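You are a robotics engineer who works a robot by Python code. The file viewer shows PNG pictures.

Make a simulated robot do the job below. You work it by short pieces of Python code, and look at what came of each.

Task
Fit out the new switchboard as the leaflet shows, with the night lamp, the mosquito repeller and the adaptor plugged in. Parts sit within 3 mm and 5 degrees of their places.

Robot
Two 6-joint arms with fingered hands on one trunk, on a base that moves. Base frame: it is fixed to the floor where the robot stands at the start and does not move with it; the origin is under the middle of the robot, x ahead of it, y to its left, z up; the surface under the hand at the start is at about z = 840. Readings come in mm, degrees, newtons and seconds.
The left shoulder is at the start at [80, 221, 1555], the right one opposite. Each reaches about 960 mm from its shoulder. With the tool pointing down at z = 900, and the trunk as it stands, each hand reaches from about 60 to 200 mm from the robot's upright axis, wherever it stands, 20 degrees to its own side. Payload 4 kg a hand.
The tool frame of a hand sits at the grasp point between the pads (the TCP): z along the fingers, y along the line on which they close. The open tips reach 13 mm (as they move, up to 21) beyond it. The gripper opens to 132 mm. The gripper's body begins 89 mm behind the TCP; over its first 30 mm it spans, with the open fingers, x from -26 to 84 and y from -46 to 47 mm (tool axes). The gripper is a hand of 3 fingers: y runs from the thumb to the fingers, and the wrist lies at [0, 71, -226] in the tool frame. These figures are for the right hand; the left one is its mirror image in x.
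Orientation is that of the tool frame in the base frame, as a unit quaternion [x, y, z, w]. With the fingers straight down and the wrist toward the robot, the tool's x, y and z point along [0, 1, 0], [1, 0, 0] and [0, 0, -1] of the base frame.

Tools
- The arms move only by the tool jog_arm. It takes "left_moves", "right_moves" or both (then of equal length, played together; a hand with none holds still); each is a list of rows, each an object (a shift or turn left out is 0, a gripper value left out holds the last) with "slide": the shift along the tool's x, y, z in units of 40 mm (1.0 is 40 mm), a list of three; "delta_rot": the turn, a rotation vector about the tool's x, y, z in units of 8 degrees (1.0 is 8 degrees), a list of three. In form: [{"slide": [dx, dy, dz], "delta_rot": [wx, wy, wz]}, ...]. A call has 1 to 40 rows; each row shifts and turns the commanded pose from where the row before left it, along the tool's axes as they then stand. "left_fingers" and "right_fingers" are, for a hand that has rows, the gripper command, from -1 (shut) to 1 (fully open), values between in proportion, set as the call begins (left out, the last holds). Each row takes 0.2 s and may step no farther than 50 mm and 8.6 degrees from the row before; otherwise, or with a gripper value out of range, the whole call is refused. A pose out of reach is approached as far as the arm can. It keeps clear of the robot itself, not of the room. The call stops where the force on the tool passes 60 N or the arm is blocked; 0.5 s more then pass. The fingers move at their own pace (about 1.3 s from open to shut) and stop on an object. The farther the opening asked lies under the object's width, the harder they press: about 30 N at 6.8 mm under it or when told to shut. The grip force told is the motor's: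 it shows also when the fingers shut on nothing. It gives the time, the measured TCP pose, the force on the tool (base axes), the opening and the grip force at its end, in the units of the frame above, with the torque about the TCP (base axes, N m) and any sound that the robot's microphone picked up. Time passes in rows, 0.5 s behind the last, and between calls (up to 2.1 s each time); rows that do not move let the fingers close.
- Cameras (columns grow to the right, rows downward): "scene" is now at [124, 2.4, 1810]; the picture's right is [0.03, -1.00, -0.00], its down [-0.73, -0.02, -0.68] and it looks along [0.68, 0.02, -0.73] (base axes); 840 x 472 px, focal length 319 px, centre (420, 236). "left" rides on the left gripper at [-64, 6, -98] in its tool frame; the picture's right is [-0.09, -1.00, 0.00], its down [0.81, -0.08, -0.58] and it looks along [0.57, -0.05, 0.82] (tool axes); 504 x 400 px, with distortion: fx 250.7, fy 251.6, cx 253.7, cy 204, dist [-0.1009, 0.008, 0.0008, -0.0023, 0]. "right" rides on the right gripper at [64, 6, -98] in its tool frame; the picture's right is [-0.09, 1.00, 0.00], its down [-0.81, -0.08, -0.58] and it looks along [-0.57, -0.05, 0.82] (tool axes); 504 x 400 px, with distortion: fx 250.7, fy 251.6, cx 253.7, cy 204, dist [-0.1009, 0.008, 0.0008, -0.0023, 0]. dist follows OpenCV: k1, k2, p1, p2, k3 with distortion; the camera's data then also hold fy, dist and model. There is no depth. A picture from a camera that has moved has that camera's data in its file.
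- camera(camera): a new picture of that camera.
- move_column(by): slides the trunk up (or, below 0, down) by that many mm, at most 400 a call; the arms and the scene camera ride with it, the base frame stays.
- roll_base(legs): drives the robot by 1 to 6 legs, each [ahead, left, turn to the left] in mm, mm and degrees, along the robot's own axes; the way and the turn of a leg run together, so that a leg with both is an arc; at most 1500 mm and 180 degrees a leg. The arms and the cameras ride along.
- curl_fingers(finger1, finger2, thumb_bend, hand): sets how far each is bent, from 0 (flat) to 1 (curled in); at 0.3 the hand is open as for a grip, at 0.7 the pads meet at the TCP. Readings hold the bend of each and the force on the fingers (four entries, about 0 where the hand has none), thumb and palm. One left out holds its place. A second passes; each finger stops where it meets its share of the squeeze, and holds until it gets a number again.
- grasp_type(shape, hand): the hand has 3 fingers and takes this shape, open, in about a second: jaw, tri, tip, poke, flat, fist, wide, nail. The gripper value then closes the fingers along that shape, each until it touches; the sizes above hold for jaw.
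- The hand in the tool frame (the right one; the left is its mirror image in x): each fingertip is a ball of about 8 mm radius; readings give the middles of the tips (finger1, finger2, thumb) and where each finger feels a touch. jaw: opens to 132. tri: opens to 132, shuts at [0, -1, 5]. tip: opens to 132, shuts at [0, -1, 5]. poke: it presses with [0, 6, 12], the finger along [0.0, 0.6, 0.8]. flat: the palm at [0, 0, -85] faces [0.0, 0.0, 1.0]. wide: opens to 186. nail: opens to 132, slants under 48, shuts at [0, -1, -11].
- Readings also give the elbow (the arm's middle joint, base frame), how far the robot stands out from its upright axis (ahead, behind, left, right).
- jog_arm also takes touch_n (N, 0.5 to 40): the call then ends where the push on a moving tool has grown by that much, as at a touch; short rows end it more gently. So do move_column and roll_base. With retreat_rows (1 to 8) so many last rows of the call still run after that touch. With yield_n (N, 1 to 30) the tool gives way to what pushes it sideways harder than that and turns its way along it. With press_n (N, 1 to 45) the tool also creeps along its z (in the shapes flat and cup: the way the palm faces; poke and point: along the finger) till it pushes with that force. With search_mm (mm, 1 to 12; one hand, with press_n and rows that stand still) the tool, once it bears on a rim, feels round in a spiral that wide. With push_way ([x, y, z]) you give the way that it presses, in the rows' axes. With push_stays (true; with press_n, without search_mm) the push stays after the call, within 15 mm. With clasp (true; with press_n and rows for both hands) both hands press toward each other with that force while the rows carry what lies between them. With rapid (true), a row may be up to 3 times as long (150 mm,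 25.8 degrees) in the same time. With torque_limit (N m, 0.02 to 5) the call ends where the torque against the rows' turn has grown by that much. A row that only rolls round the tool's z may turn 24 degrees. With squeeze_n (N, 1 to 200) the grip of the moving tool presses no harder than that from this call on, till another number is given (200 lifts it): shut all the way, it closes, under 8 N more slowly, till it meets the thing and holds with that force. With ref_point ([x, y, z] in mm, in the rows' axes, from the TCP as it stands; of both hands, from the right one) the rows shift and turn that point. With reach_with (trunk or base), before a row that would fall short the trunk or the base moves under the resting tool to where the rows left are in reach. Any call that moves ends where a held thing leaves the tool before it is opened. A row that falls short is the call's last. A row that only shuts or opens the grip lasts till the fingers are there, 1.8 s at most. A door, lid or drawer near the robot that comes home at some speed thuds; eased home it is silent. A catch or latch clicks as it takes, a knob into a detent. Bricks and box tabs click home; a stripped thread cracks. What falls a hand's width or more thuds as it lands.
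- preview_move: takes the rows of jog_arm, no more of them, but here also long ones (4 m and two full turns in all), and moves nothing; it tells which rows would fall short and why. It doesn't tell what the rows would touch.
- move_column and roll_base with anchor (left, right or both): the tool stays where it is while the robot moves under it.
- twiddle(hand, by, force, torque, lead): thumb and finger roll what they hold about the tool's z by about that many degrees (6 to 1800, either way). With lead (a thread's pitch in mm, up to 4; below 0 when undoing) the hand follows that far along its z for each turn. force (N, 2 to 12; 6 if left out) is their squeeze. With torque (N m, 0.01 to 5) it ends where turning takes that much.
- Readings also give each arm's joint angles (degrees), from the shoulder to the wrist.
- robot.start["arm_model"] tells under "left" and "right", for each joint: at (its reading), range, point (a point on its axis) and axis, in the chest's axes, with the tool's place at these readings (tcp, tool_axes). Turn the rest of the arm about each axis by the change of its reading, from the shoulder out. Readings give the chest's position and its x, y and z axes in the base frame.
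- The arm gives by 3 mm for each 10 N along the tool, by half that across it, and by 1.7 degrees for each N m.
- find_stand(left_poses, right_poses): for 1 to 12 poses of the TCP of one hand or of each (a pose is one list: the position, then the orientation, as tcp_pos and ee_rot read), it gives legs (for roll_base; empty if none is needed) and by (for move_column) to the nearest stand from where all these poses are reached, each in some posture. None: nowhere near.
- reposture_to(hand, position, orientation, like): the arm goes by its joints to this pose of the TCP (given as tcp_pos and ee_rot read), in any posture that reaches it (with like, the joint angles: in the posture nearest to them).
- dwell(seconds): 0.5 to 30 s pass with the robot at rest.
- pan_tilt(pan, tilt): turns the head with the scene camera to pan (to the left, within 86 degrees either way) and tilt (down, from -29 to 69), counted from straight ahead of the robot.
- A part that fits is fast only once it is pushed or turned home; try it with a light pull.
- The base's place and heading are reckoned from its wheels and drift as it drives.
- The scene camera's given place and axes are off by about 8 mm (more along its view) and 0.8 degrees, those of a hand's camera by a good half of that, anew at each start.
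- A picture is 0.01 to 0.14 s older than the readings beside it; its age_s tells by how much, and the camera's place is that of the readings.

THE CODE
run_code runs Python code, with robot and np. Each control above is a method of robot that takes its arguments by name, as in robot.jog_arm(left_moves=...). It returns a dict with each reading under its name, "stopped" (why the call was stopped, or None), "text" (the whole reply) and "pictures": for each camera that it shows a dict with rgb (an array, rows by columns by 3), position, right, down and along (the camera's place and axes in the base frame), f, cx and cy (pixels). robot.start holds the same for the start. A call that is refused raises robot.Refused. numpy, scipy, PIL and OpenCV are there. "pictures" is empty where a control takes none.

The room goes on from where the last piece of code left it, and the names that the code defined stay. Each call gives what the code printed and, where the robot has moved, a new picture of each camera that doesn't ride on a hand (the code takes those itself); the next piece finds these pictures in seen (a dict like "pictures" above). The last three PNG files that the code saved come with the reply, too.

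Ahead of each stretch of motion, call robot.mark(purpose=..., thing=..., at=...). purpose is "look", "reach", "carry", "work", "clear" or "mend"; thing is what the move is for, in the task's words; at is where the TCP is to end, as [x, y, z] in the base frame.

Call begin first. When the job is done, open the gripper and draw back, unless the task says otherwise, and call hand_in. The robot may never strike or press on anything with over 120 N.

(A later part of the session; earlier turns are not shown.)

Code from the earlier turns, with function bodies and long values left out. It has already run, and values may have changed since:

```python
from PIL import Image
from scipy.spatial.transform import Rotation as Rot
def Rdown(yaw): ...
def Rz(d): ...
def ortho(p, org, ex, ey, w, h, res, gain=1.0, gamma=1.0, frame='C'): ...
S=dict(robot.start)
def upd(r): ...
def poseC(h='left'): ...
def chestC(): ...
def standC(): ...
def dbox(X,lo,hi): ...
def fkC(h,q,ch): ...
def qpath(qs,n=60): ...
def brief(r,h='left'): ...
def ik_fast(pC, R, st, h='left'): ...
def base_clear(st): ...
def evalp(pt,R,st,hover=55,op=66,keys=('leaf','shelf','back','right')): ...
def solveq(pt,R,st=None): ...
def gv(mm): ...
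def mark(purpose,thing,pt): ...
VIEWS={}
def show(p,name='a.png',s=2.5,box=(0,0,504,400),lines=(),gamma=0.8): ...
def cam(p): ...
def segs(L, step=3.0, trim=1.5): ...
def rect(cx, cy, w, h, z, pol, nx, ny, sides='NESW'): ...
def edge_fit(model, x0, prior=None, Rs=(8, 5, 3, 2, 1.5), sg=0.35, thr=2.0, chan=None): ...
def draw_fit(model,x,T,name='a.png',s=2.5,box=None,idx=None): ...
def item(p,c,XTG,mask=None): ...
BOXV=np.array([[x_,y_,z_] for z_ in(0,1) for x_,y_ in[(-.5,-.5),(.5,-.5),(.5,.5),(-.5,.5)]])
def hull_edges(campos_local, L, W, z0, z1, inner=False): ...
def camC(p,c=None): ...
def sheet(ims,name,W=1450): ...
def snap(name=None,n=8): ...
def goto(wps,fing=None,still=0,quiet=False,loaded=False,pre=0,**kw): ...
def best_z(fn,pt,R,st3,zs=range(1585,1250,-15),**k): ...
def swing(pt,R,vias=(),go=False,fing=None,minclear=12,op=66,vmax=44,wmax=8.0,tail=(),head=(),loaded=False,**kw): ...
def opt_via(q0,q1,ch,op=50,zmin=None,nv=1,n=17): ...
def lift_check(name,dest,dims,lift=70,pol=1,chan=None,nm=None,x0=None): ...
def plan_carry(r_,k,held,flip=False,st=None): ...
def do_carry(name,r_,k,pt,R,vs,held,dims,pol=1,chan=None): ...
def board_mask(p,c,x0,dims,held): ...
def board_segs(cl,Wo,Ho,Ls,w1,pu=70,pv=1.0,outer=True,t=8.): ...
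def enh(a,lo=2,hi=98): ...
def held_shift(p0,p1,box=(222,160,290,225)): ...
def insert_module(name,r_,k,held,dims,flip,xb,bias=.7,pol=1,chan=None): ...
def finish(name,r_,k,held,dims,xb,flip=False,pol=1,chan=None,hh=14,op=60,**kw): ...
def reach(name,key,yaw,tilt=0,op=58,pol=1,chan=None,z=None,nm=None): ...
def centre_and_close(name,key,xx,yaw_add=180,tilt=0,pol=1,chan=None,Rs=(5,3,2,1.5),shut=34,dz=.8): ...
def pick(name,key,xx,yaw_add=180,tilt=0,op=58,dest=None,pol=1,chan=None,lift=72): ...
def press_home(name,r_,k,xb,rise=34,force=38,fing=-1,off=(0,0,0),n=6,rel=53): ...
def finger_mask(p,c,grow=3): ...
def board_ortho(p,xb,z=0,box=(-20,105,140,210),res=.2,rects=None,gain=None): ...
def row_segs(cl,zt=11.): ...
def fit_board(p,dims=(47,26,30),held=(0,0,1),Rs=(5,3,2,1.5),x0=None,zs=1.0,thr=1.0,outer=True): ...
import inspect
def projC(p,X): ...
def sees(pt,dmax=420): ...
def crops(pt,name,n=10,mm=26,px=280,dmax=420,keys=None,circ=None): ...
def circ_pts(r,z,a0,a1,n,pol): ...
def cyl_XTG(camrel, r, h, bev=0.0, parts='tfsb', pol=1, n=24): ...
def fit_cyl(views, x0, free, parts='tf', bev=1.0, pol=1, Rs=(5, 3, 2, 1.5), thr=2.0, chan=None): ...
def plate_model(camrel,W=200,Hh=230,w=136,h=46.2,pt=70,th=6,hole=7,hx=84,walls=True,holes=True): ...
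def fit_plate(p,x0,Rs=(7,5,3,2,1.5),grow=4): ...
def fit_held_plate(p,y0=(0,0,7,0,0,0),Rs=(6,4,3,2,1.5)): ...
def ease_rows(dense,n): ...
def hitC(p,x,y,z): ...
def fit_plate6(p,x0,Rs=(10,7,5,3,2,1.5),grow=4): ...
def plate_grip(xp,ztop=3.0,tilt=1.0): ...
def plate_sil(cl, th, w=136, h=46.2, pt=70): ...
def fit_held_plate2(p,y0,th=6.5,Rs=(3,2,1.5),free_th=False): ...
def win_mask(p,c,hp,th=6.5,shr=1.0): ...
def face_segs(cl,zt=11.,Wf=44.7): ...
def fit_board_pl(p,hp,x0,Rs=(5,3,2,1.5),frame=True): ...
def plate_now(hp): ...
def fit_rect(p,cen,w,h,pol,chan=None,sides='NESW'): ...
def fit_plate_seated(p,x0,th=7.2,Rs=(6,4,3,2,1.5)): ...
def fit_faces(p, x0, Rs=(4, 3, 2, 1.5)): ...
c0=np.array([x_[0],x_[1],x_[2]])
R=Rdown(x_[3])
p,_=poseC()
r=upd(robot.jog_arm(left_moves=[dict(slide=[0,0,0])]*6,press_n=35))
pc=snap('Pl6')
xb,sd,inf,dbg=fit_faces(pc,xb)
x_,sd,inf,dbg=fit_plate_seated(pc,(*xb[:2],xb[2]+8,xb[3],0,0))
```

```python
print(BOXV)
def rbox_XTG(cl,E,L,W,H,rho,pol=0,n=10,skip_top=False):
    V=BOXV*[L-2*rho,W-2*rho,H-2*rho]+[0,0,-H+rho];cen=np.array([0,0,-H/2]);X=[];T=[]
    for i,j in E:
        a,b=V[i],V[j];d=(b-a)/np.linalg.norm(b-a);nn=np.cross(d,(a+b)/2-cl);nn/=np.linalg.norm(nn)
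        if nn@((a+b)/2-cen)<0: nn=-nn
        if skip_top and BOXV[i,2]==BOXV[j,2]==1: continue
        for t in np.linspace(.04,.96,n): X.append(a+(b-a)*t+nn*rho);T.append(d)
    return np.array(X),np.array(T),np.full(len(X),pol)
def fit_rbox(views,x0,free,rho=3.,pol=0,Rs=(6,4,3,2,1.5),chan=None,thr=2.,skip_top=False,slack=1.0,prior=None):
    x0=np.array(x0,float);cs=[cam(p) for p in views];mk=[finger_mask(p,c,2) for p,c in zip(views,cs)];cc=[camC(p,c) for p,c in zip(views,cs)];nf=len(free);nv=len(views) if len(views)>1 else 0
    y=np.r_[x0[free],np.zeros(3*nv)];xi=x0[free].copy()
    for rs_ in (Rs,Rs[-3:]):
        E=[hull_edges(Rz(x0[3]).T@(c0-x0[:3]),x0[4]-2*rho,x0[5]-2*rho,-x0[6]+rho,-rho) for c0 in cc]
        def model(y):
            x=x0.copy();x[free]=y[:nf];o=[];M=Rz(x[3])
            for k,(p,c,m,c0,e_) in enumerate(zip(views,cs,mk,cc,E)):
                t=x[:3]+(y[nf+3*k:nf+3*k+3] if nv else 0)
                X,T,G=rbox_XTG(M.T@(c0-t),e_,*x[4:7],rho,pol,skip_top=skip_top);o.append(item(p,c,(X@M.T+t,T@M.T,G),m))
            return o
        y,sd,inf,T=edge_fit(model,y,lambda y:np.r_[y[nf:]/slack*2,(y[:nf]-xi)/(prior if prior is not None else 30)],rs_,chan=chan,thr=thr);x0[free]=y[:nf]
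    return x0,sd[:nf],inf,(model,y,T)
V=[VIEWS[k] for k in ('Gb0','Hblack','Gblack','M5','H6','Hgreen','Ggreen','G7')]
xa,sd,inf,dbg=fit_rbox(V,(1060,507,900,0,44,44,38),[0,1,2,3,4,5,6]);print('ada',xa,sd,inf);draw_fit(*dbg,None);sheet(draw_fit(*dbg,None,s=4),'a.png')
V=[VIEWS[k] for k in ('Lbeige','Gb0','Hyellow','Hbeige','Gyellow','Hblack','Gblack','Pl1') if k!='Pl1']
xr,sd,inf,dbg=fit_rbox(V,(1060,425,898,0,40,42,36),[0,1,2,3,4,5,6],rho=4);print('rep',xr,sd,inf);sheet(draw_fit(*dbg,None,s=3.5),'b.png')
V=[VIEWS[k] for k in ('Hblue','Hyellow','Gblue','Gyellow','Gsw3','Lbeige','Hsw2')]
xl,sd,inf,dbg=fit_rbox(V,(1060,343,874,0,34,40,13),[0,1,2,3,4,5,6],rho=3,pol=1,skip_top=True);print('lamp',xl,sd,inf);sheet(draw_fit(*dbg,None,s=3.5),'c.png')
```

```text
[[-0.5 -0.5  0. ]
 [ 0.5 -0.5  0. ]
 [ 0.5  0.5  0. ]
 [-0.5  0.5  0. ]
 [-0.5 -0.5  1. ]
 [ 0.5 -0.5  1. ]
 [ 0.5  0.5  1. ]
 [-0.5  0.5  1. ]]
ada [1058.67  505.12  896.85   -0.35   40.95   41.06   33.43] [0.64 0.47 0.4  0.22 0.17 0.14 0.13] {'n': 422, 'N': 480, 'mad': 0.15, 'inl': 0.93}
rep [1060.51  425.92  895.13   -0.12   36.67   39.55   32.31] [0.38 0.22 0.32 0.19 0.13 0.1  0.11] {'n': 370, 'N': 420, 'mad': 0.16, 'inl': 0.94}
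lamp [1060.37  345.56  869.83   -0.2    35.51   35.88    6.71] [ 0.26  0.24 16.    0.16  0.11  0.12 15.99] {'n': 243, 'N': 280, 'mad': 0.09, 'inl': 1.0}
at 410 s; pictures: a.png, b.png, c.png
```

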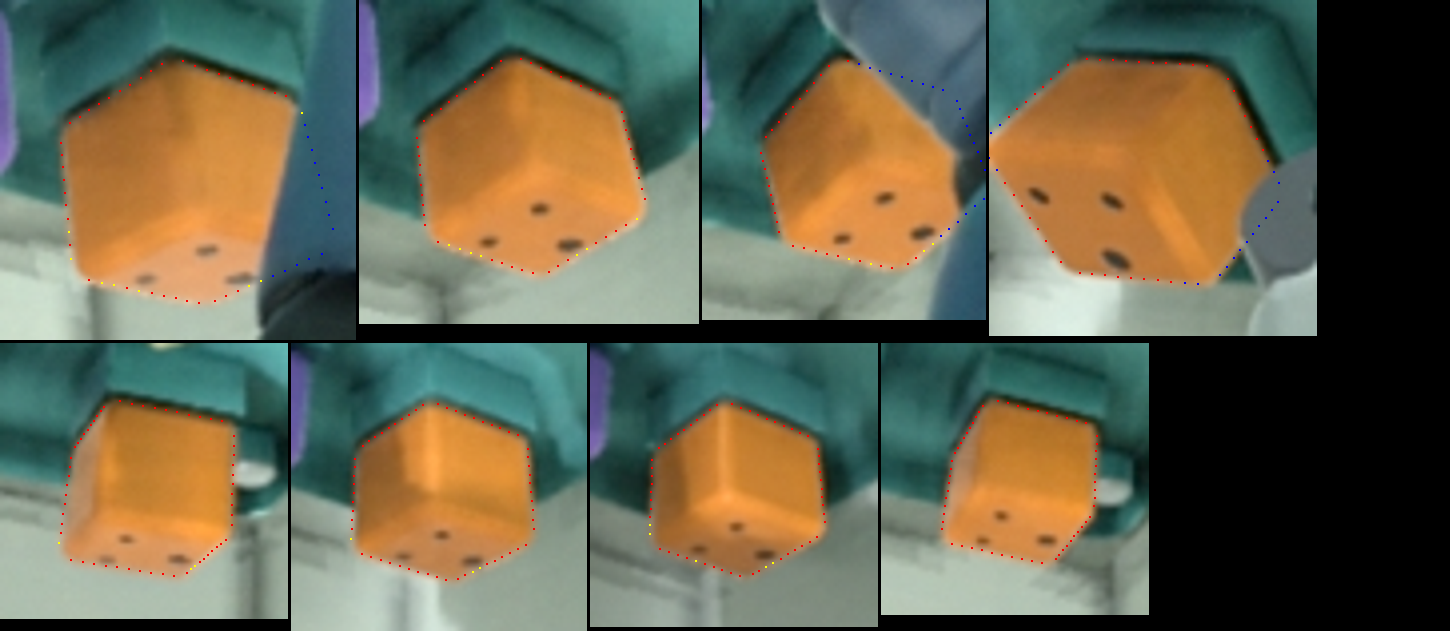

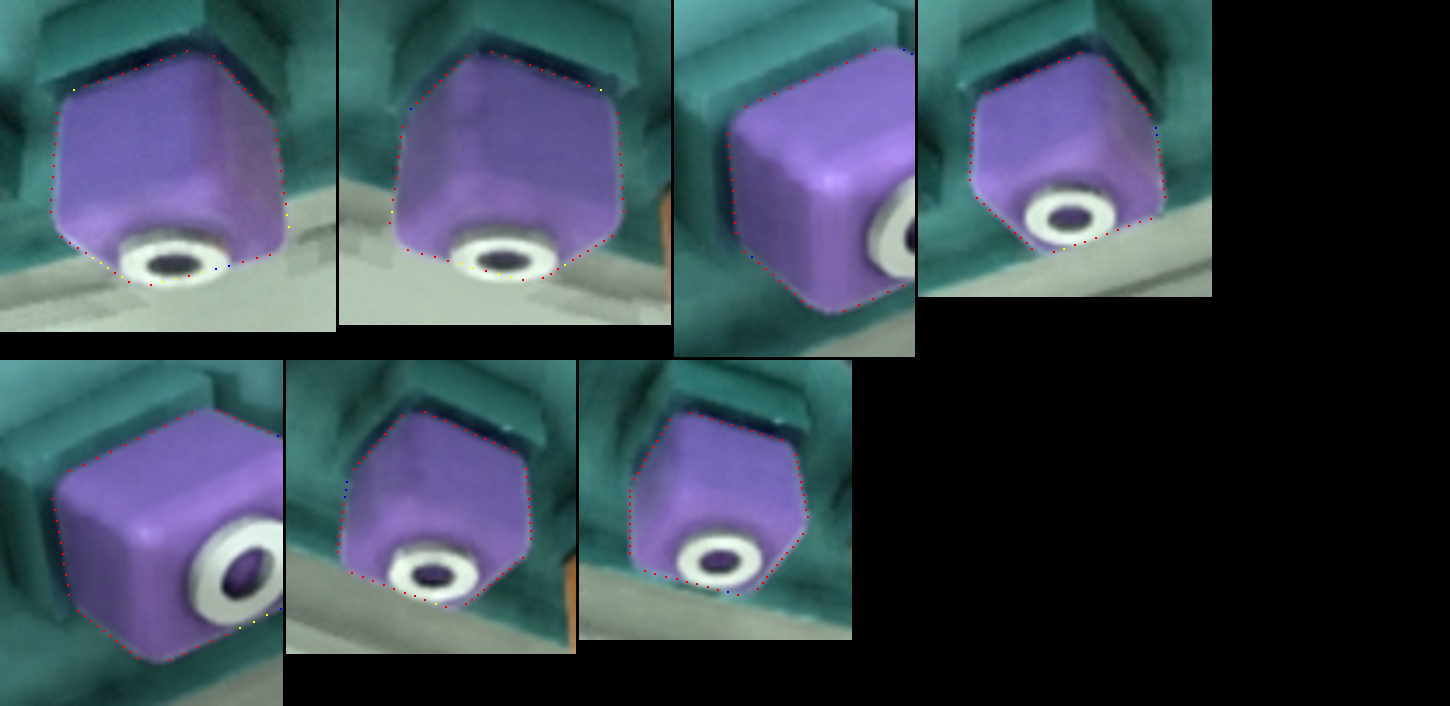

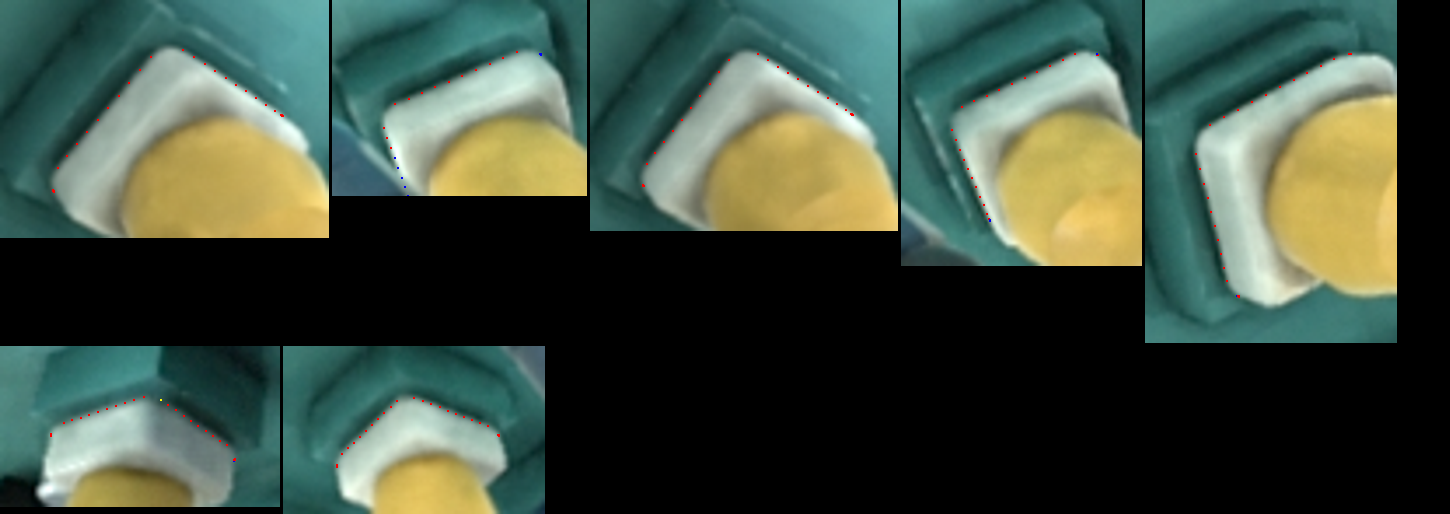

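```python
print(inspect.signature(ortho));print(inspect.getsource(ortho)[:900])
ims=[]
for k in ('Gbeige','Hbeige','Hblack','G7','H6','Gblack'):
    p=VIEWS[k];L=[]
    for pts,col in (([(1180,400,841),(1180,590,841),(950,590,841)],(255,0,0)),([(1180,590,841),(1180,590,1000)],(255,0,0)),([(1125,400,855),(1125,578,855),(950,578,855)],(255,255,0))):
        X=np.concatenate([np.linspace(a,b,12) for a,b in zip(pts[:-1],pts[1:])]);L.append((projC(p,X),col))
    x=projC(p,(1110,545,860))[0];bx=(int(max(0,x[0]-80)),int(max(0,x[1]-70)),int(min(504,x[0]+80)),int(min(400,x[1]+80)))
    ims.append(show(p,None,3,bx,lines=L))
sheet(ims,'a.png')
```

```text
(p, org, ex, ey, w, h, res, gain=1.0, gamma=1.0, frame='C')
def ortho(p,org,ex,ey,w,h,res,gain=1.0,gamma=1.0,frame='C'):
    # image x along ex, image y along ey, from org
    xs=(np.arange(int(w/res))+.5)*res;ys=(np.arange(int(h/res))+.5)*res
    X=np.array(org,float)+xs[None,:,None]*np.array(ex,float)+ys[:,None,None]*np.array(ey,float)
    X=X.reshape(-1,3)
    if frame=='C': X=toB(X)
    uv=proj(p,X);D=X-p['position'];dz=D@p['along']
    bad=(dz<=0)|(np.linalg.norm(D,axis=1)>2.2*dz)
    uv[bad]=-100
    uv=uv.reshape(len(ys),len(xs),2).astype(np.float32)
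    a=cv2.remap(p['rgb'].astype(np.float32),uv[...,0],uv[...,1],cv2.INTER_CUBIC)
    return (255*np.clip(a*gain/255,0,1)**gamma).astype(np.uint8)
at 410 s; pictures: a.png
```

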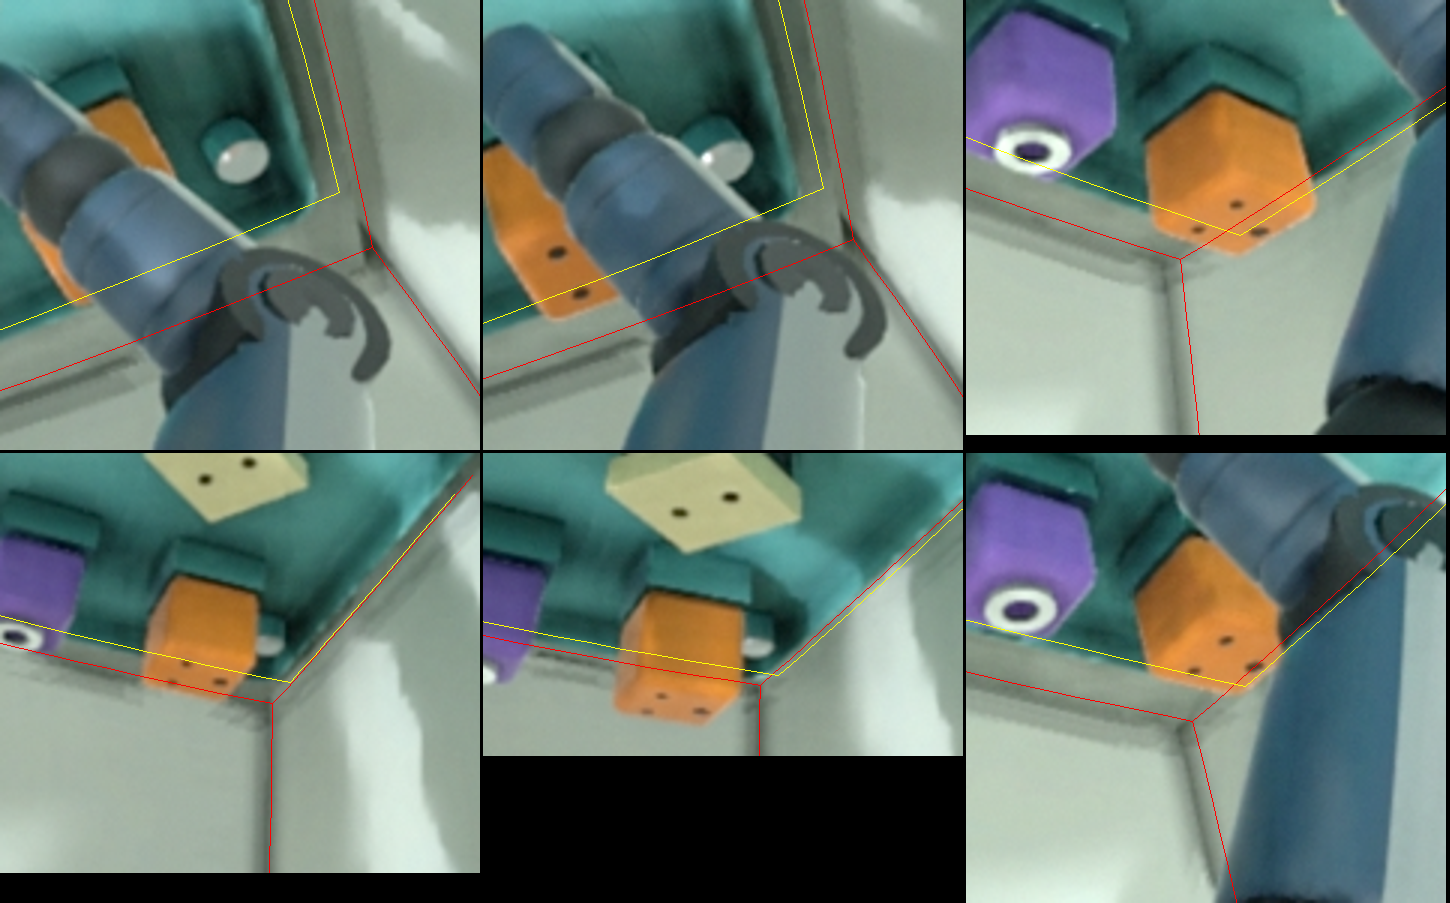

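```python
ims=[]
for k,pt,hw in (('Gbeige',(1095,558,850),42),('Lbeige',(1080,560,850),45),('H3',(820,565,850),70),('Gblue',(1122,250,850),70),('G1',(1000,565,850),70),('Pl1',(690,520,850),70)):
    p=VIEWS[k];x=projC(p,pt)[0];print(k,x,camC(p));bx=(int(max(0,x[0]-hw)),int(max(0,x[1]-hw)),int(min(504,x[0]+hw)),int(min(400,x[1]+hw)))
    if bx[2]-bx[0]>10 and bx[3]-bx[1]>10: ims.append(show(p,None,235/hw,bx,gamma=.6))
sheet(ims,'a.png')
print(sees((950,565,852),300));print(sees((800,565,852),300))
```

```text
Gbeige [397.69 211.07] [ 897.04  515.8  1045.09]
Lbeige [437.95 250.62] [897.31 514.03 973.77]
H3 [319.78 -45.81] [ 806.82  513.18 1026.86]
Gblue [255.09 151.72] [1030.    211.13 1040.71]
G1 [495.09 315.41] [716.24 357.93 973.69]
Pl1 [ 34.81 221.42] [ 468.1   345.54 1028.43]
[('Lbeige', array([409.01,  83.13]), 142), ('Hbeige', array([365.06,  74.98]), 189), ('Gbeige', array([356.25,  68.08]), 206), ('H3', array([477.13,  74.7 ]), 231), ('G5', array([458.41,  61.85]), 247), ('H5', array([ 85.64, 188.97]), 262), ('H5b', array([ 85.64, 188.97]), 262), ('Gb0', array([453.51, 288.8 ]), 271), ('H6', array([309.24, 311.03]), 294)]
[('H5', array([251.14, 171.56]), 199), ('H5b', array([251.14, 171.56]), 199), ('H6', array([406.81, 207.57]), 217), ('G7', array([381.4 , 170.45]), 262), ('M5', array([300.08, 245.28]), 290)]
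at 410 s; pictures: a.png
```

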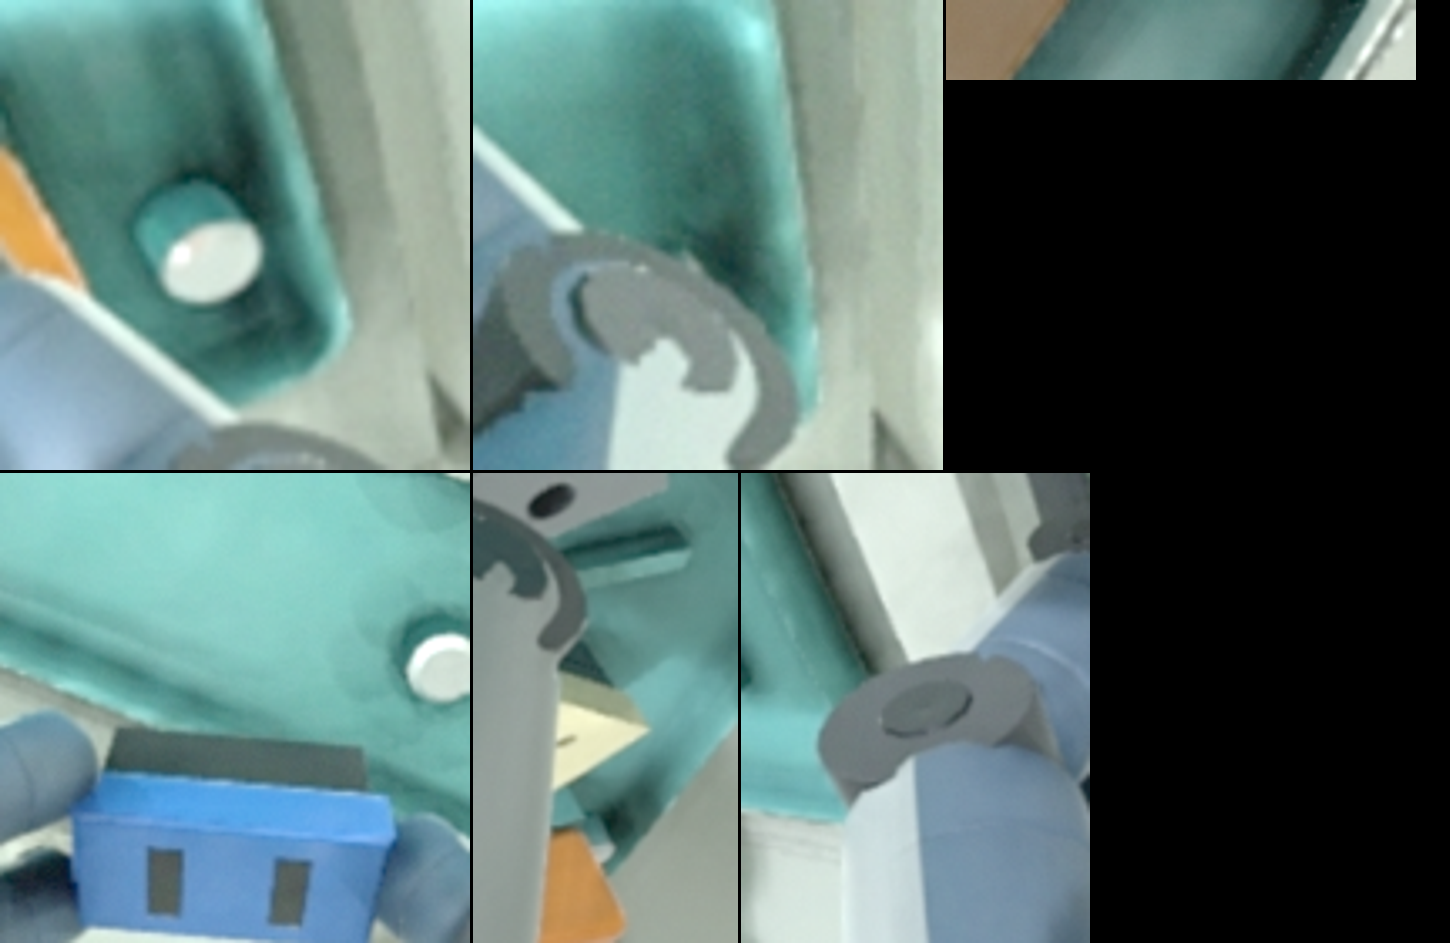

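```python
def rim_line(key,u0,u1,v0=572,z=855):
    p=VIEWS[key];c=cam(p);mk=finger_mask(p,c,3)
    model=lambda x:[item(p,c,segs([((u1,x[0],z),(u0,x[0],z),1,30)]),mk)]
    x,sd,inf,T=edge_fit(model,[v0],None,(8,5,3,2),chan=(-1,.6,.4),thr=1.5);cc=camC(p);return x[0],(x[0]-cc[1])/(cc[2]-z),inf
A=[]
for key,a,b in (('Lbeige',930,1100),('Gbeige',930,1100),('Hbeige',930,1100),('H3',830,1000),('G1',850,1000),('H6',850,1020),('Hblack',960,1030),('Gb0',900,1020),('Hgreen',850,1020),('H5',750,950),('M5',780,950),('Hplate',900,1000)):
    try:
        v,sl,inf=rim_line(key,a,b);print(key,round(v,1),round(sl,2),inf)
        if inf['n']>10 and inf['inl']>.8: A.append((sl,v))
    except Exception as e: print(key,e)
A=np.array(A);k=np.polyfit(A[:,0],A[:,1],1);print('rim v',k[1],'z',855+k[0])
p=VIEWS['Gbeige'];im=ortho(cam(p),(1030,600,844),(1,0,0),(0,-1,0),130,110,.15,gain=1.6,gamma=.8);Image.fromarray(im).save('a.png')
show(VIEWS['Lbeige'],'b.png',2.6,(250,0,504,330),gamma=.7)
```

```text
Lbeige 570.1 0.47 {'n': 30, 'N': 30, 'mad': 0.16, 'inl': 1.0}
Gbeige 570.6 0.29 {'n': 30, 'N': 30, 'mad': 0.11, 'inl': 1.0}
Hbeige 570.9 0.31 {'n': 30, 'N': 30, 'mad': 0.14, 'inl': 1.0}
H3 570.3 0.33 {'n': 15, 'N': 30, 'mad': 0.09, 'inl': 1.0}
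numpy/_core/fromnumeric.py:3860: RuntimeWarning: Mean of empty slice.
  return _methods._mean(a, axis=axis, dtype=dtype,
numpy/_core/_methods.py:144: RuntimeWarning: invalid value encountered in scalar divide
  ret = ret.dtype.type(ret / rcount)
code24:64: RuntimeWarning: Mean of empty slice.
  return x,sd,dict(n=int(nd),N=sum(len(t[2]) for t in T),mad=round(float(np.median(np.abs(r))),2),inl=round(float((np.abs(r)<.8).mean()),2)),T
G1 572.0 1.8 {'n': 0, 'N': 30, 'mad': nan, 'inl': nan}
H6 574.0 1.09 {'n': 21, 'N': 30, 'mad': 0.13, 'inl': 1.0}
Hblack 575.1 1.48 {'n': 0, 'N': 30, 'mad': nan, 'inl': nan}
Gb0 575.8 2.08 {'n': 13, 'N': 30, 'mad': 0.06, 'inl': 1.0}
Hgreen 571.1 1.55 {'n': 13, 'N': 30, 'mad': 0.08, 'inl': 1.0}
H5 573.2 0.78 {'n': 8, 'N': 30, 'mad': 0.16, 'inl': 1.0}
M5 572.2 1.2 {'n': 22, 'N': 30, 'mad': 0.08, 'inl': 1.0}
Hplate 572.0 2.59 {'n': 0, 'N': 30, 'mad': nan, 'inl': nan}
rim v 569.6674189802528 z 857.4150556540368
at 410 s; pictures: a.png, b.png
```

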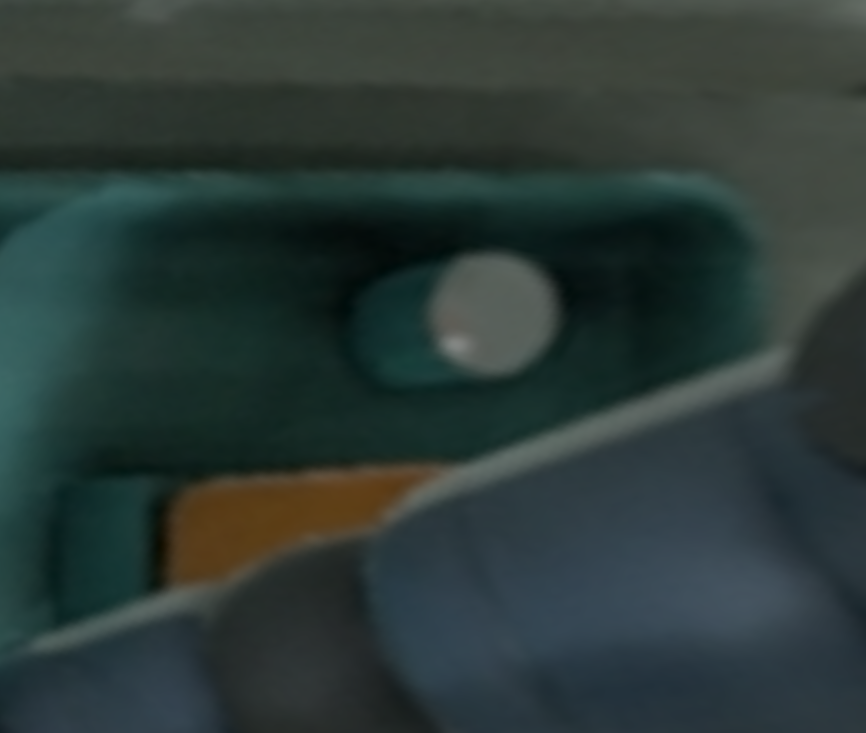

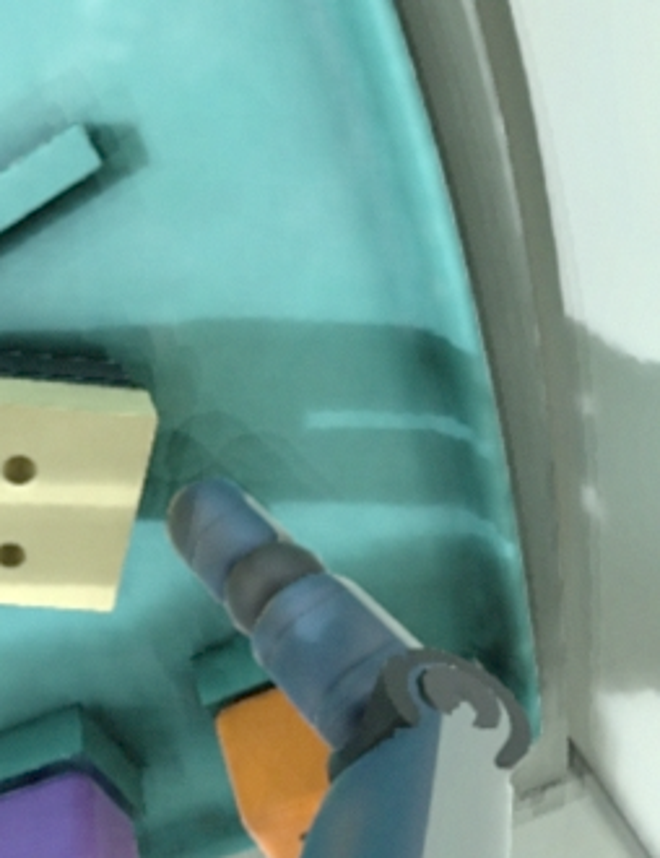

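```python
for pt in ((560,240,900),(600,200,1000),(450,250,845)): print(pt,[(k,d) for k,x,d in sees(pt,700)])
p=VIEWS['hov']
for x,y in ((450,2),(600,18),(750,52),(900,98)): print(hitC(p,x/1.8,y/1.8,841))
crops((590,220,930),'a.png',n=6,mm=170,px=470,dmax=700)
```

```text
(560, 240, 900) [('out23', 263), ('L4', 425)]
(600, 200, 1000) []
(450, 250, 845) [('pr', 269), ('B8', 288)]
[547.19 271.19 841.  ]
[494.52 269.86 841.  ]
[435.33 270.96 841.  ]
[361.3 271.9 841. ]
at 410 s; pictures: a.png
```

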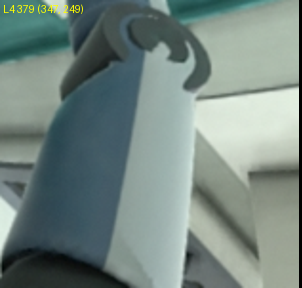

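```python
ims=[show(VIEWS[k],None,1.4,gamma=.6) for k in ('out23','pr','B8','L4')];sheet(ims,'a.png')
for k in ('out23','pr','B8','L4'): print(k,camC(VIEWS[k]))
```

```text
out23 [ 467.35  423.9  1063.79]
pr [ 392.56  456.93 1007.69]
B8 [ 399.13  463.99 1031.63]
L4 [ 884.62   42.16 1090.22]
at 410 s; pictures: a.png
```

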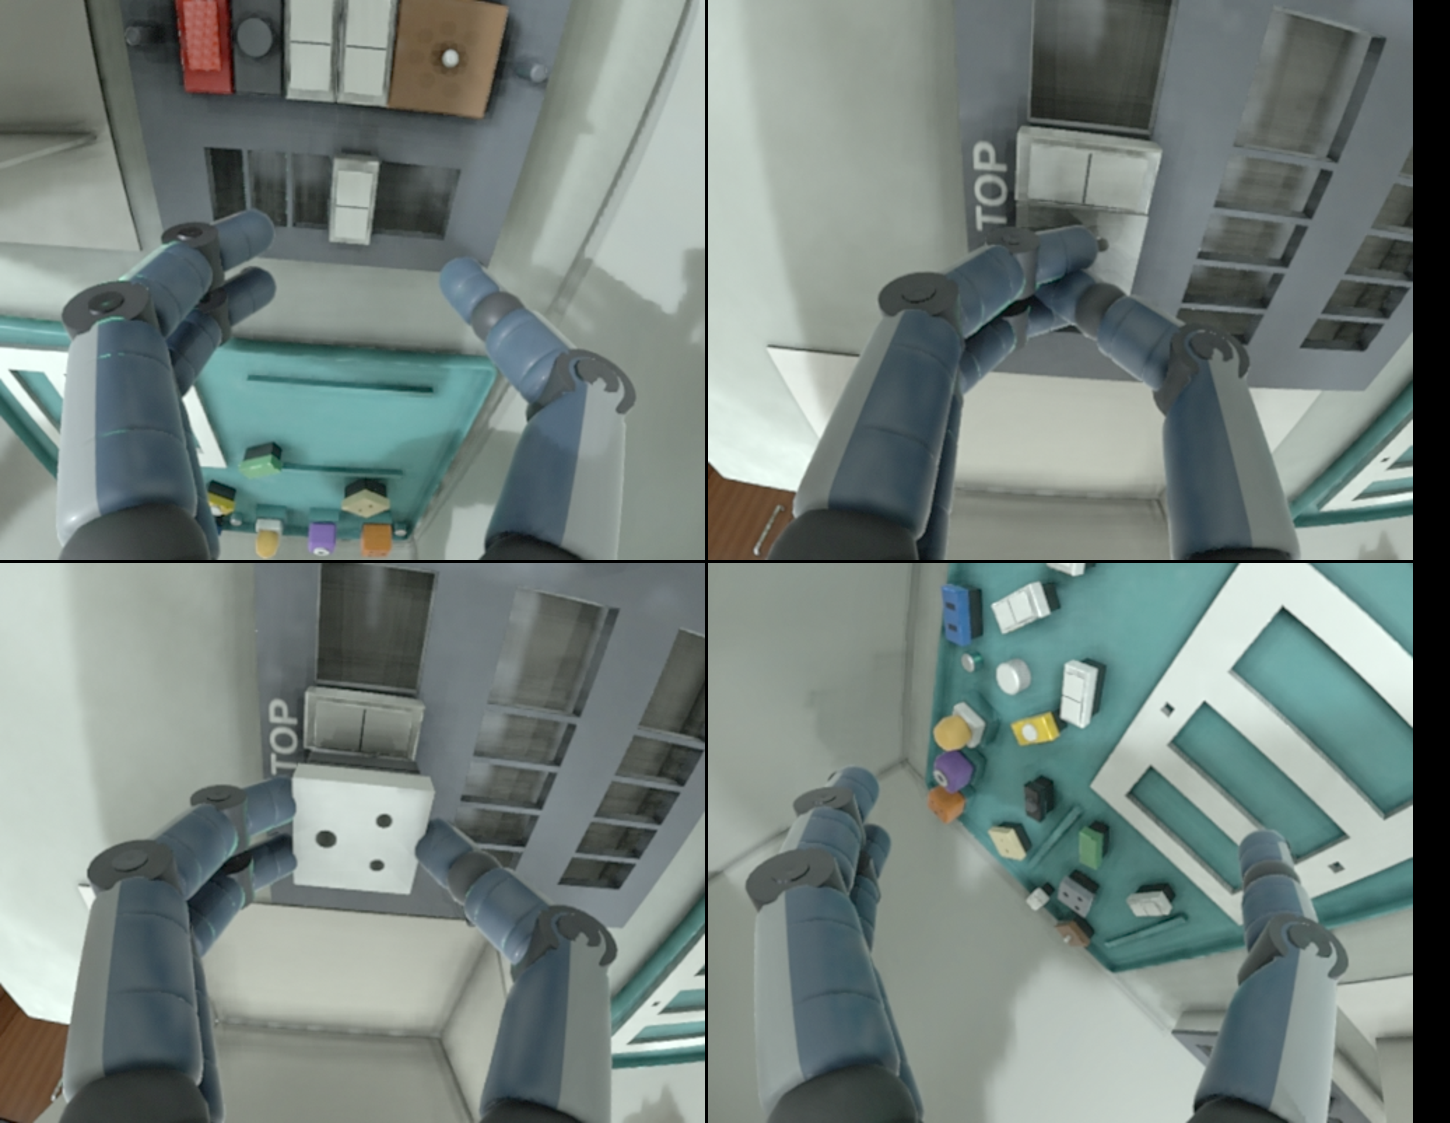

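```python
st=standC();print(base_clear(st))
def scan(pt,yaws,st3,zs=range(1585,1180,-15),op=24,hover=40,R_=None):
    for yw in yaws:
        R=Rdown(yw) if R_ is None else R_(yw)
        ok=best_z(evalp,pt,R,st3,zs=zs,op=op,hover=hover)
        if ok:
            b=max(ok,key=lambda t:t[0][0]);good=[t[1] for t in ok if t[0][0]>=20]
            print('  yaw',yw,'best',b,'good z',(good[0],good[-1]) if good else None)
print('cap1');scan((1087.7,288.4,858),range(180,400,15),st[:3])
print('near');scan((466,330,906),range(0,360,20),st[:3])
print('far');scan((466,498,906),range(0,360,20),st[:3])
```

```text
(33, 56)
cap1
  yaw 180 best ((27, 'right'), 1540, [42, 14, 0, 65, 39, -63, 107]) good z (1585, 1225)
  yaw 195 best ((29, 'right'), 1435, [41, 9, 0, 89, 28, -70, 133]) good z (1585, 1195)
  yaw 210 best ((34, 'right'), 1525, [39, 9, 0, 74, 23, -49, 144]) good z (1585, 1195)
  yaw 225 best ((42, 'right'), 1585, [37, 12, 0, 61, 11, -33, 164]) good z (1585, 1525)
  yaw 240 best ((50, 'right'), 1585, [34, 12, 0, 61, -10, -33, -166]) good z (1585, 1585)
  yaw 255 best ((52, 'right'), 1585, [32, 13, 0, 59, -27, -38, -138]) good z (1585, 1195)
  yaw 270 best ((36, 'right'), 1585, [30, 15, 0, 56, -37, -46, -117]) good z (1585, 1195)
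  yaw 285 best ((18, 'right'), 1585, [28, 17, 0, 52, -42, -55, -100]) good z None
  yaw 300 best ((1, 'right'), 1585, [27, 21, 0, 47, -44, -63, -86]) good z None
  yaw 315 best ((-14, 'right'), 1585, [27, 26, 0, 39, -43, -71, -73]) good z None
  yaw 330 best ((-25, 'right'), 1585, [27, 32, 0, 28, -40, -76, -60]) good z None
  yaw 345 best ((-32, 'right'), 1555, [28, 31, 0, 35, -34, -89, -53]) good z None
  yaw 360 best ((-35, 'right'), 1540, [29, 34, 0, 34, -28, -97, -43]) good z None
near
  yaw 0 best ((14, 'leaf'), 1585, [102, 24, 0, 51, -40, -59, -103]) good z None
  yaw 20 best ((28, 'leaf'), 1585, [101, 29, 0, 42, -42, -70, -84]) good z (1585, 1570)
  yaw 40 best ((38, 'leaf'), 1570, [101, 35, 0, 35, -40, -81, -69]) good z (1570, 1555)
  yaw 60 best ((30, 'leaf'), 1540, [102, 38, 0, 35, -34, -95, -56]) good z (1540, 1540)
far
  yaw 0 best ((30, 'leaf'), 1405, [95, 53, 0, 30, -39, -70, -103]) good z (1405, 1405)
  yaw 20 best ((12, 'back'), 1345, [94, 59, 0, 28, -40, -86, -90]) good z None
  yaw 40 best ((-28, 'leaf'), 1240, [95, 68, 0, 28, -39, -106, -80]) good z None
  yaw 280 best ((28, 'back'), 1480, [102, 46, 0, 30, 20, -40, 149]) good z (1480, 1480)
  yaw 320 best ((33, 'leaf'), 1480, [98, 47, 0, 29, -24, -41, -142]) good z (1480, 1480)
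  yaw 340 best ((30, 'leaf'), 1450, [96, 49, 0, 30, -35, -54, -119]) good z (1450, 1450)
at 410 s; pictures: none, as the robot has not moved
```

```python
OBS=dict(ada=([1039.5,485,863],[1080.8,526.2,897]),adaH=([1037,482.5,843],[1083.5,529,863]),rep=([1042,406,863],[1079,446,899]),repH=([1037,403,843],[1083.5,449,863]),
 lamp=([1042.5,327.5,863],[1078.5,363.7,878]),lampH=([1037,322.5,843],[1083.5,368.6,863]),rimN=([690,565.3,843],[1130,571,857.3]),rimE=([1123.5,50,843],[1130,571,857.3]))
CYL=dict(dome=(1060.4,345.6,17.5,916),knob=(1035.6,264,14.2,864))
def hand_pts(op):
    o=op/2+8;L=[]
    for x_,sg,km,z0 in[(-12,1,0,5.2),(12,1,0,5.2),(0,-1,5,3.8)]:
        ch_=[(o,z0,8),(min(o*.72+21,68),-15,10.5),(min(o*.34+39,56)+km,-48,14),(38+km,-72,14)]
        for a,b in zip(ch_[:-1],ch_[1:]):
            for t in np.linspace(0,1,5)[:-1]: y_,z_,r_=np.array(a)*(1-t)+np.array(b)*t;L.append((x_,sg*y_,z_,r_))
    for x_ in(-14,14):
        for y_ in(-34,0,35):
            for z_ in(-95,-110,-125): L.append((x_,y_,z_,13))
    L.append((-66,6,-104,24));return np.array(L)
def near_clear(pt,R,op,skip=()):
    F=hand_pts(op);X=F[:,:3]@R.T+pt;r=F[:,3];out={}
    for k,(a,b) in OBS.items():
        if k not in skip: out[k]=float((dbox(X,a,b)-r).min())
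    for k,(u,v,rr,zt) in CYL.items():
        if k not in skip: out[k]=float((np.hypot(np.maximum(np.hypot(X[:,0]-u,X[:,1]-v)-rr,0),np.maximum(X[:,2]-zt,0))-r).min())
    out['backW']=float((590-X[:,1]-r).min());out['rightW']=float((1180-X[:,0]-r).min());return out
def Rl(yaw,lu,lv):  # wrist leans by lu toward -u, lv toward -v (degrees)
    return Rot.from_rotvec(np.radians([lv,-lu,0])).as_matrix()@Rdown(yaw)
def cap_pose(c,R,zlow=852.6,shift=(0,0)):
    tips=np.array([[-12,13.9,5.2],[12,13.9,5.2],[0,-13.9,3.6]])@R.T;cc=R@[0,2.6,4.7]
    pt=np.array([c[0]+shift[0]-cc[0],c[1]+shift[1]-cc[1],zlow-tips[:,2].min()]);return pt,tips[:,2]+pt[2]
for yw in (245,250,255,260):
    R=Rdown(yw);pt,tz=cap_pose((1087.7,288.4),R);nc=near_clear(pt,R,22);print(yw,sorted((round(v,1),k) for k,v in nc.items())[:3])
res=[]
for yw in range(325,351,5):
  for lu in range(4,17,2):
    for lv in range(0,15,2):
        R=Rl(yw,lu,lv);pt,tz=cap_pose((1091.6,550.8),R,shift=(0,-2.5));nc=near_clear(pt,R,19)
        w=pt+R@[0,70.5,-226]
        res.append((round(min(nc.values()),1),yw,lu,lv,round(np.ptp(tz),1),round(1180-w[0]-56),round(590-w[1]-56),w.round(0).tolist(),min(nc,key=nc.get),round(nc['backW']),tz.round(1).tolist()))
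ok=[r_ for r_ in res if r_[0]>0 and r_[5]>=6 and r_[6]>=10 and r_[9]>=7]
for r_ in sorted(ok,key=lambda r_:r_[4])[:16]: print(r_)
```

```text
245 [(5.6, 'knob'), (9.0, 'lampH'), (14.4, 'rimE')]
250 [(6.4, 'lampH'), (7.5, 'knob'), (11.8, 'lamp')]
255 [(3.9, 'lampH'), (8.6, 'lamp'), (9.5, 'knob')]
260 [(1.4, 'lampH'), (5.3, 'dome'), (5.3, 'lamp')]
(1.1, 345, 10, 2, np.float64(3.8), 8, 11, [1116.0, 523.0, 1092.0], 'rimN', 9, [854.5, 856.4, 852.6])
(1.4, 345, 10, 4, np.float64(3.9), 8, 20, [1116.0, 514.0, 1091.0], 'rimN', 12, [853.8, 856.5, 852.6])
(1.4, 345, 10, 6, np.float64(4.1), 8, 28, [1116.0, 506.0, 1089.0], 'rimN', 16, [853.2, 856.7, 852.6])
(1.5, 345, 10, 8, np.float64(4.3), 8, 36, [1116.0, 498.0, 1088.0], 'rimN', 19, [852.6, 856.9, 852.7])
(0.9, 345, 12, 2, np.float64(4.8), 16, 11, [1108.0, 523.0, 1093.0], 'rimN', 9, [855.3, 857.4, 852.6])
(0.1, 350, 10, 10, np.float64(4.8), 6, 38, [1118.0, 496.0, 1087.0], 'rimN', 25, [852.6, 857.4, 852.7])
(1.2, 345, 12, 4, np.float64(5.0), 16, 20, [1108.0, 514.0, 1092.0], 'rimN', 12, [854.7, 857.6, 852.6])
(1.6, 345, 10, 10, np.float64(5.1), 7, 44, [1117.0, 490.0, 1086.0], 'rimN', 23, [852.6, 857.7, 853.3])
(1.5, 345, 12, 6, np.float64(5.1), 16, 28, [1108.0, 506.0, 1091.0], 'rimN', 16, [854.0, 857.7, 852.6])
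(0.7, 340, 10, 10, np.float64(5.3), 9, 49, [1115.0, 485.0, 1085.0], 'rimN', 18, [852.6, 857.9, 853.9])
(1.6, 345, 12, 8, np.float64(5.3), 16, 36, [1108.0, 498.0, 1089.0], 'rimN', 19, [853.4, 857.9, 852.6])
(1.7, 345, 12, 10, np.float64(5.4), 16, 44, [1108.0, 490.0, 1087.0], 'rimN', 22, [852.7, 858.0, 852.6])
(0.2, 350, 12, 8, np.float64(5.5), 15, 30, [1109.0, 504.0, 1090.0], 'rimN', 22, [854.0, 858.1, 852.6])
(0.1, 340, 12, 10, np.float64(5.6), 17, 49, [1107.0, 485.0, 1086.0], 'rimN', 18, [852.6, 858.2, 853.2])
(0.3, 350, 10, 12, np.float64(5.6), 6, 46, [1118.0, 488.0, 1086.0], 'rimN', 25, [852.6, 858.2, 853.2])
(0.6, 345, 14, 2, np.float64(5.8), 24, 12, [1100.0, 522.0, 1094.0], 'rimN', 9, [856.1, 858.4, 852.6])
at 410 s; pictures: none, as the robot has not moved
```

```python
R2=Rl(345,11,6.5);pt2,tz=cap_pose((1091.6,550.8),R2,shift=(0,-2.5));print(pt2,tz)
for st3 in [(782,-342,17.7),(795,-340,17.7),(800,-325,10),(810,-305,4),(810,-295,0),(760,-295,0)]:
    ok=best_z(evalp,pt2,R2,st3,zs=range(1585,1000,-15),op=20,hover=55)
    print(st3,base_clear(st3),[(o[0],o[1]) for o in ok[::2]],ok[0][2] if ok else None)
    for z in (1300,1200,1150):
        q=ik_fast(pt2,R2,(*st3,z));print('    ',z,None if q is None else q.round(0))
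for st3 in [(782,-342,17.7),(800,-325,10),(810,-305,4),(720,-305,4),(650,-305,4),(700,-325,10)]:
    print(st3,'far');scan((466,498,906),range(300,390,20),st3);print(' near');scan((466,330,906),range(340,410,20),st3)
```

```text
[1088.23  548.47  858.26] [853.45 857.24 852.6 ]
(782, -342, 17.7) (33, 56) [((11, 'right'), 1255), ((12, 'right'), 1225), ((12, 'right'), 1195), ((12, 'right'), 1165), ((12, 'right'), 1135)] [45, 62, 0, 31, -32, -91, -75]
     1300 None
     1200 [ 45.  62.   0.  39. -33. -99. -80.]
     1150 [  45.   64.    0.   43.  -33. -104.  -83.]
(795, -340, 17.7) (31, 43) [((11, 'right'), 1285), ((11, 'right'), 1255), ((12, 'right'), 1225), ((12, 'right'), 1195), ((12, 'right'), 1165), ((12, 'right'), 1135)] [45, 60, 0, 30, -32, -89, -74]
     1300 None
     1200 [  45.   60.    0.   44.  -33. -101.  -82.]
     1150 [  45.   62.    0.   47.  -33. -105.  -85.]
(800, -325, 10) (36, 52) [((11, 'right'), 1360), ((11, 'right'), 1330), ((11, 'right'), 1300), ((11, 'right'), 1270), ((11, 'right'), 1240), ((12, 'right'), 1210)] [55, 53, 0, 31, -32, -82, -73]
     1300 [ 55.  51.   0.  45. -32. -93. -80.]
     1200 [  55.   53.    0.   57.  -33. -105.  -87.]
     1150 [  55.   56.    0.   59.  -34. -109.  -91.]
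(810, -305, 4) (34, 55) [((11, 'right'), 1420), ((11, 'right'), 1390), ((11, 'right'), 1360), ((11, 'right'), 1330), ((11, 'right'), 1300), ((11, 'right'), 1270), ((11, 'right'), 1240)] [64, 48, 0, 30, -33, -76, -72]
     1300 [ 64.  44.   0.  57. -32. -96. -85.]
     1200 [  64.   48.    0.   67.  -34. -107.  -92.]
     1150 [  64.   52.    0.   69.  -35. -112.  -95.]
(810, -295, 0) (37, 65) [((11, 'right'), 1435), ((11, 'right'), 1405), ((11, 'right'), 1375), ((11, 'right'), 1345), ((11, 'right'), 1315), ((11, 'right'), 1285), ((11, 'right'), 1255)] [69, 46, 0, 32, -33, -75, -72]
     1300 [ 69.  42.   0.  61. -32. -97. -86.]
     1200 [  69.   46.    0.   70.  -34. -108.  -94.]
     1150 [  69.   50.    0.   72.  -35. -113.  -97.]
(760, -295, 0) (37, 115) [((11, 'right'), 1405), ((11, 'right'), 1375), ((11, 'right'), 1345), ((11, 'right'), 1315), ((11, 'right'), 1285), ((11, 'right'), 1255), ((11, 'right'), 1225)] [65, 50, 0, 28, -33, -78, -70]
     1300 [ 65.  46.   0.  54. -32. -96. -81.]
     1200 [  65.   50.    0.   63.  -34. -108.  -89.]
     1150 [  65.   53.    0.   66.  -35. -112.  -92.]
(782, -342, 17.7) far
  yaw 320 best ((33, 'leaf'), 1480, [98, 47, 0, 29, -24, -41, -142]) good z (1480, 1480)
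  yaw 340 best ((30, 'leaf'), 1450, [96, 49, 0, 30, -35, -54, -119]) good z (1450, 1450)
  yaw 360 best ((29, 'leaf'), 1405, [95, 53, 0, 30, -39, -70, -103]) good z (1405, 1405)
  yaw 380 best ((12, 'back'), 1345, [94, 59, 0, 28, -40, -86, -90]) good z None
 near
  yaw 360 best ((14, 'leaf'), 1585, [102, 24, 0, 51, -40, -59, -103]) good z None
  yaw 380 best ((28, 'leaf'), 1585, [101, 29, 0, 42, -42, -70, -84]) good z (1585, 1570)
  yaw 400 best ((38, 'leaf'), 1570, [101, 35, 0, 35, -40, -81, -69]) good z (1570, 1555)
(800, -325, 10) far
 near
(810, -305, 4) far
 near
(720, -305, 4) far
 near
(650, -305, 4) far
  yaw 360 best ((37, 'back'), 1510, [103, 44, 0, 29, -42, -66, -91]) good z (1510, 1480)
  yaw 380 best ((13, 'back'), 1465, [103, 47, 0, 31, -40, -83, -80]) good z None
 near
(700, -325, 10) far
  yaw 320 best ((41, 'leaf'), 1525, [102, 40, 0, 33, -28, -40, -136]) good z (1525, 1510)
  yaw 340 best ((45, 'leaf'), 1510, [100, 44, 0, 29, -39, -52, -111]) good z (1510, 1495)
  yaw 360 best ((37, 'back'), 1465, [99, 46, 0, 33, -40, -69, -97]) good z (1465, 1450)
  yaw 380 best ((13, 'back'), 1420, [98, 51, 0, 31, -40, -85, -84]) good z None
 near
at 410 s; pictures: none, as the robot has not moved
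```

```python
Rg=Rdown(251);g,tz=cap_pose((1087.7,288.4),Rg);print(g,tz)
hov=g+[0,0,48];p0,R0=poseC()
head=[(p0+[0,0,6],R0),(p0+[2,0,40],R0)]
q0=solveq(head[-1][0],R0);top=g+[0,0,80]
vs=opt_via(q0,solveq(top,Rg),chestC(),40,zmin=940)
Q=qpath([q0]+vs+[solveq(top,Rg)]);print(min(min(near_clear(*fkC('left',q,chestC()),50).values()) for q in Q[30:]))
swing(top,Rg,vias=vs,head=head,tail=[(hov,Rg)],op=40,loaded=True)
mark('reach','first cap',g)
swing(top,Rg,vias=vs,head=head,tail=[(hov,Rg)],op=40,loaded=True,go=True,fing=gv(23))
pc=snap('Hcap1');show(pc,'b.png',1.8)
xc,sd,inf,dbg=fit_cyl([pc],(1087.7,288.4,857.3,8.4,14),[0,1,3],'tf');print(xc,inf);draw_fit(*dbg,'a.png',s=7)
```

```text
[1088.55  290.86  857.8 ] [852.6 852.6 854.2]
13.910653013335377
({'leaf': (45, 2), 'shelf': (99, 1), 'counter': (82, 6), 'back': (92, 6), 'right': (56, 4)}, 940, 9)
19 [[471, 413, 950], [577, 441, 945], [688, 450, 942], [800, 437, 940], [908, 405, 940], [1010, 352, 941]] every row is in reach
({'leaf': (45, 2), 'shelf': (99, 1), 'counter': (82, 6), 'back': (92, 6), 'right': (56, 4)}, 940, 9)
t 415.5 stop None pC [1089.73  291.41  903.  ] q [33.0, 7.7, 0.0, 82.1, -16.5, -53.0, -153.8] F [0.5, 0.3, 0.4] T [-0.01, -0.02, -0.03] open 23.6 grip 0.0 stand [ 782.27 -341.96   17.69 1536.9 ]
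[1088.13  286.61  857.3     8.22   14.  ] {'n': 48, 'N': 48, 'mad': 0.24, 'inl': 0.81}
at 415 s; pictures: scene, b.png, a.png
```

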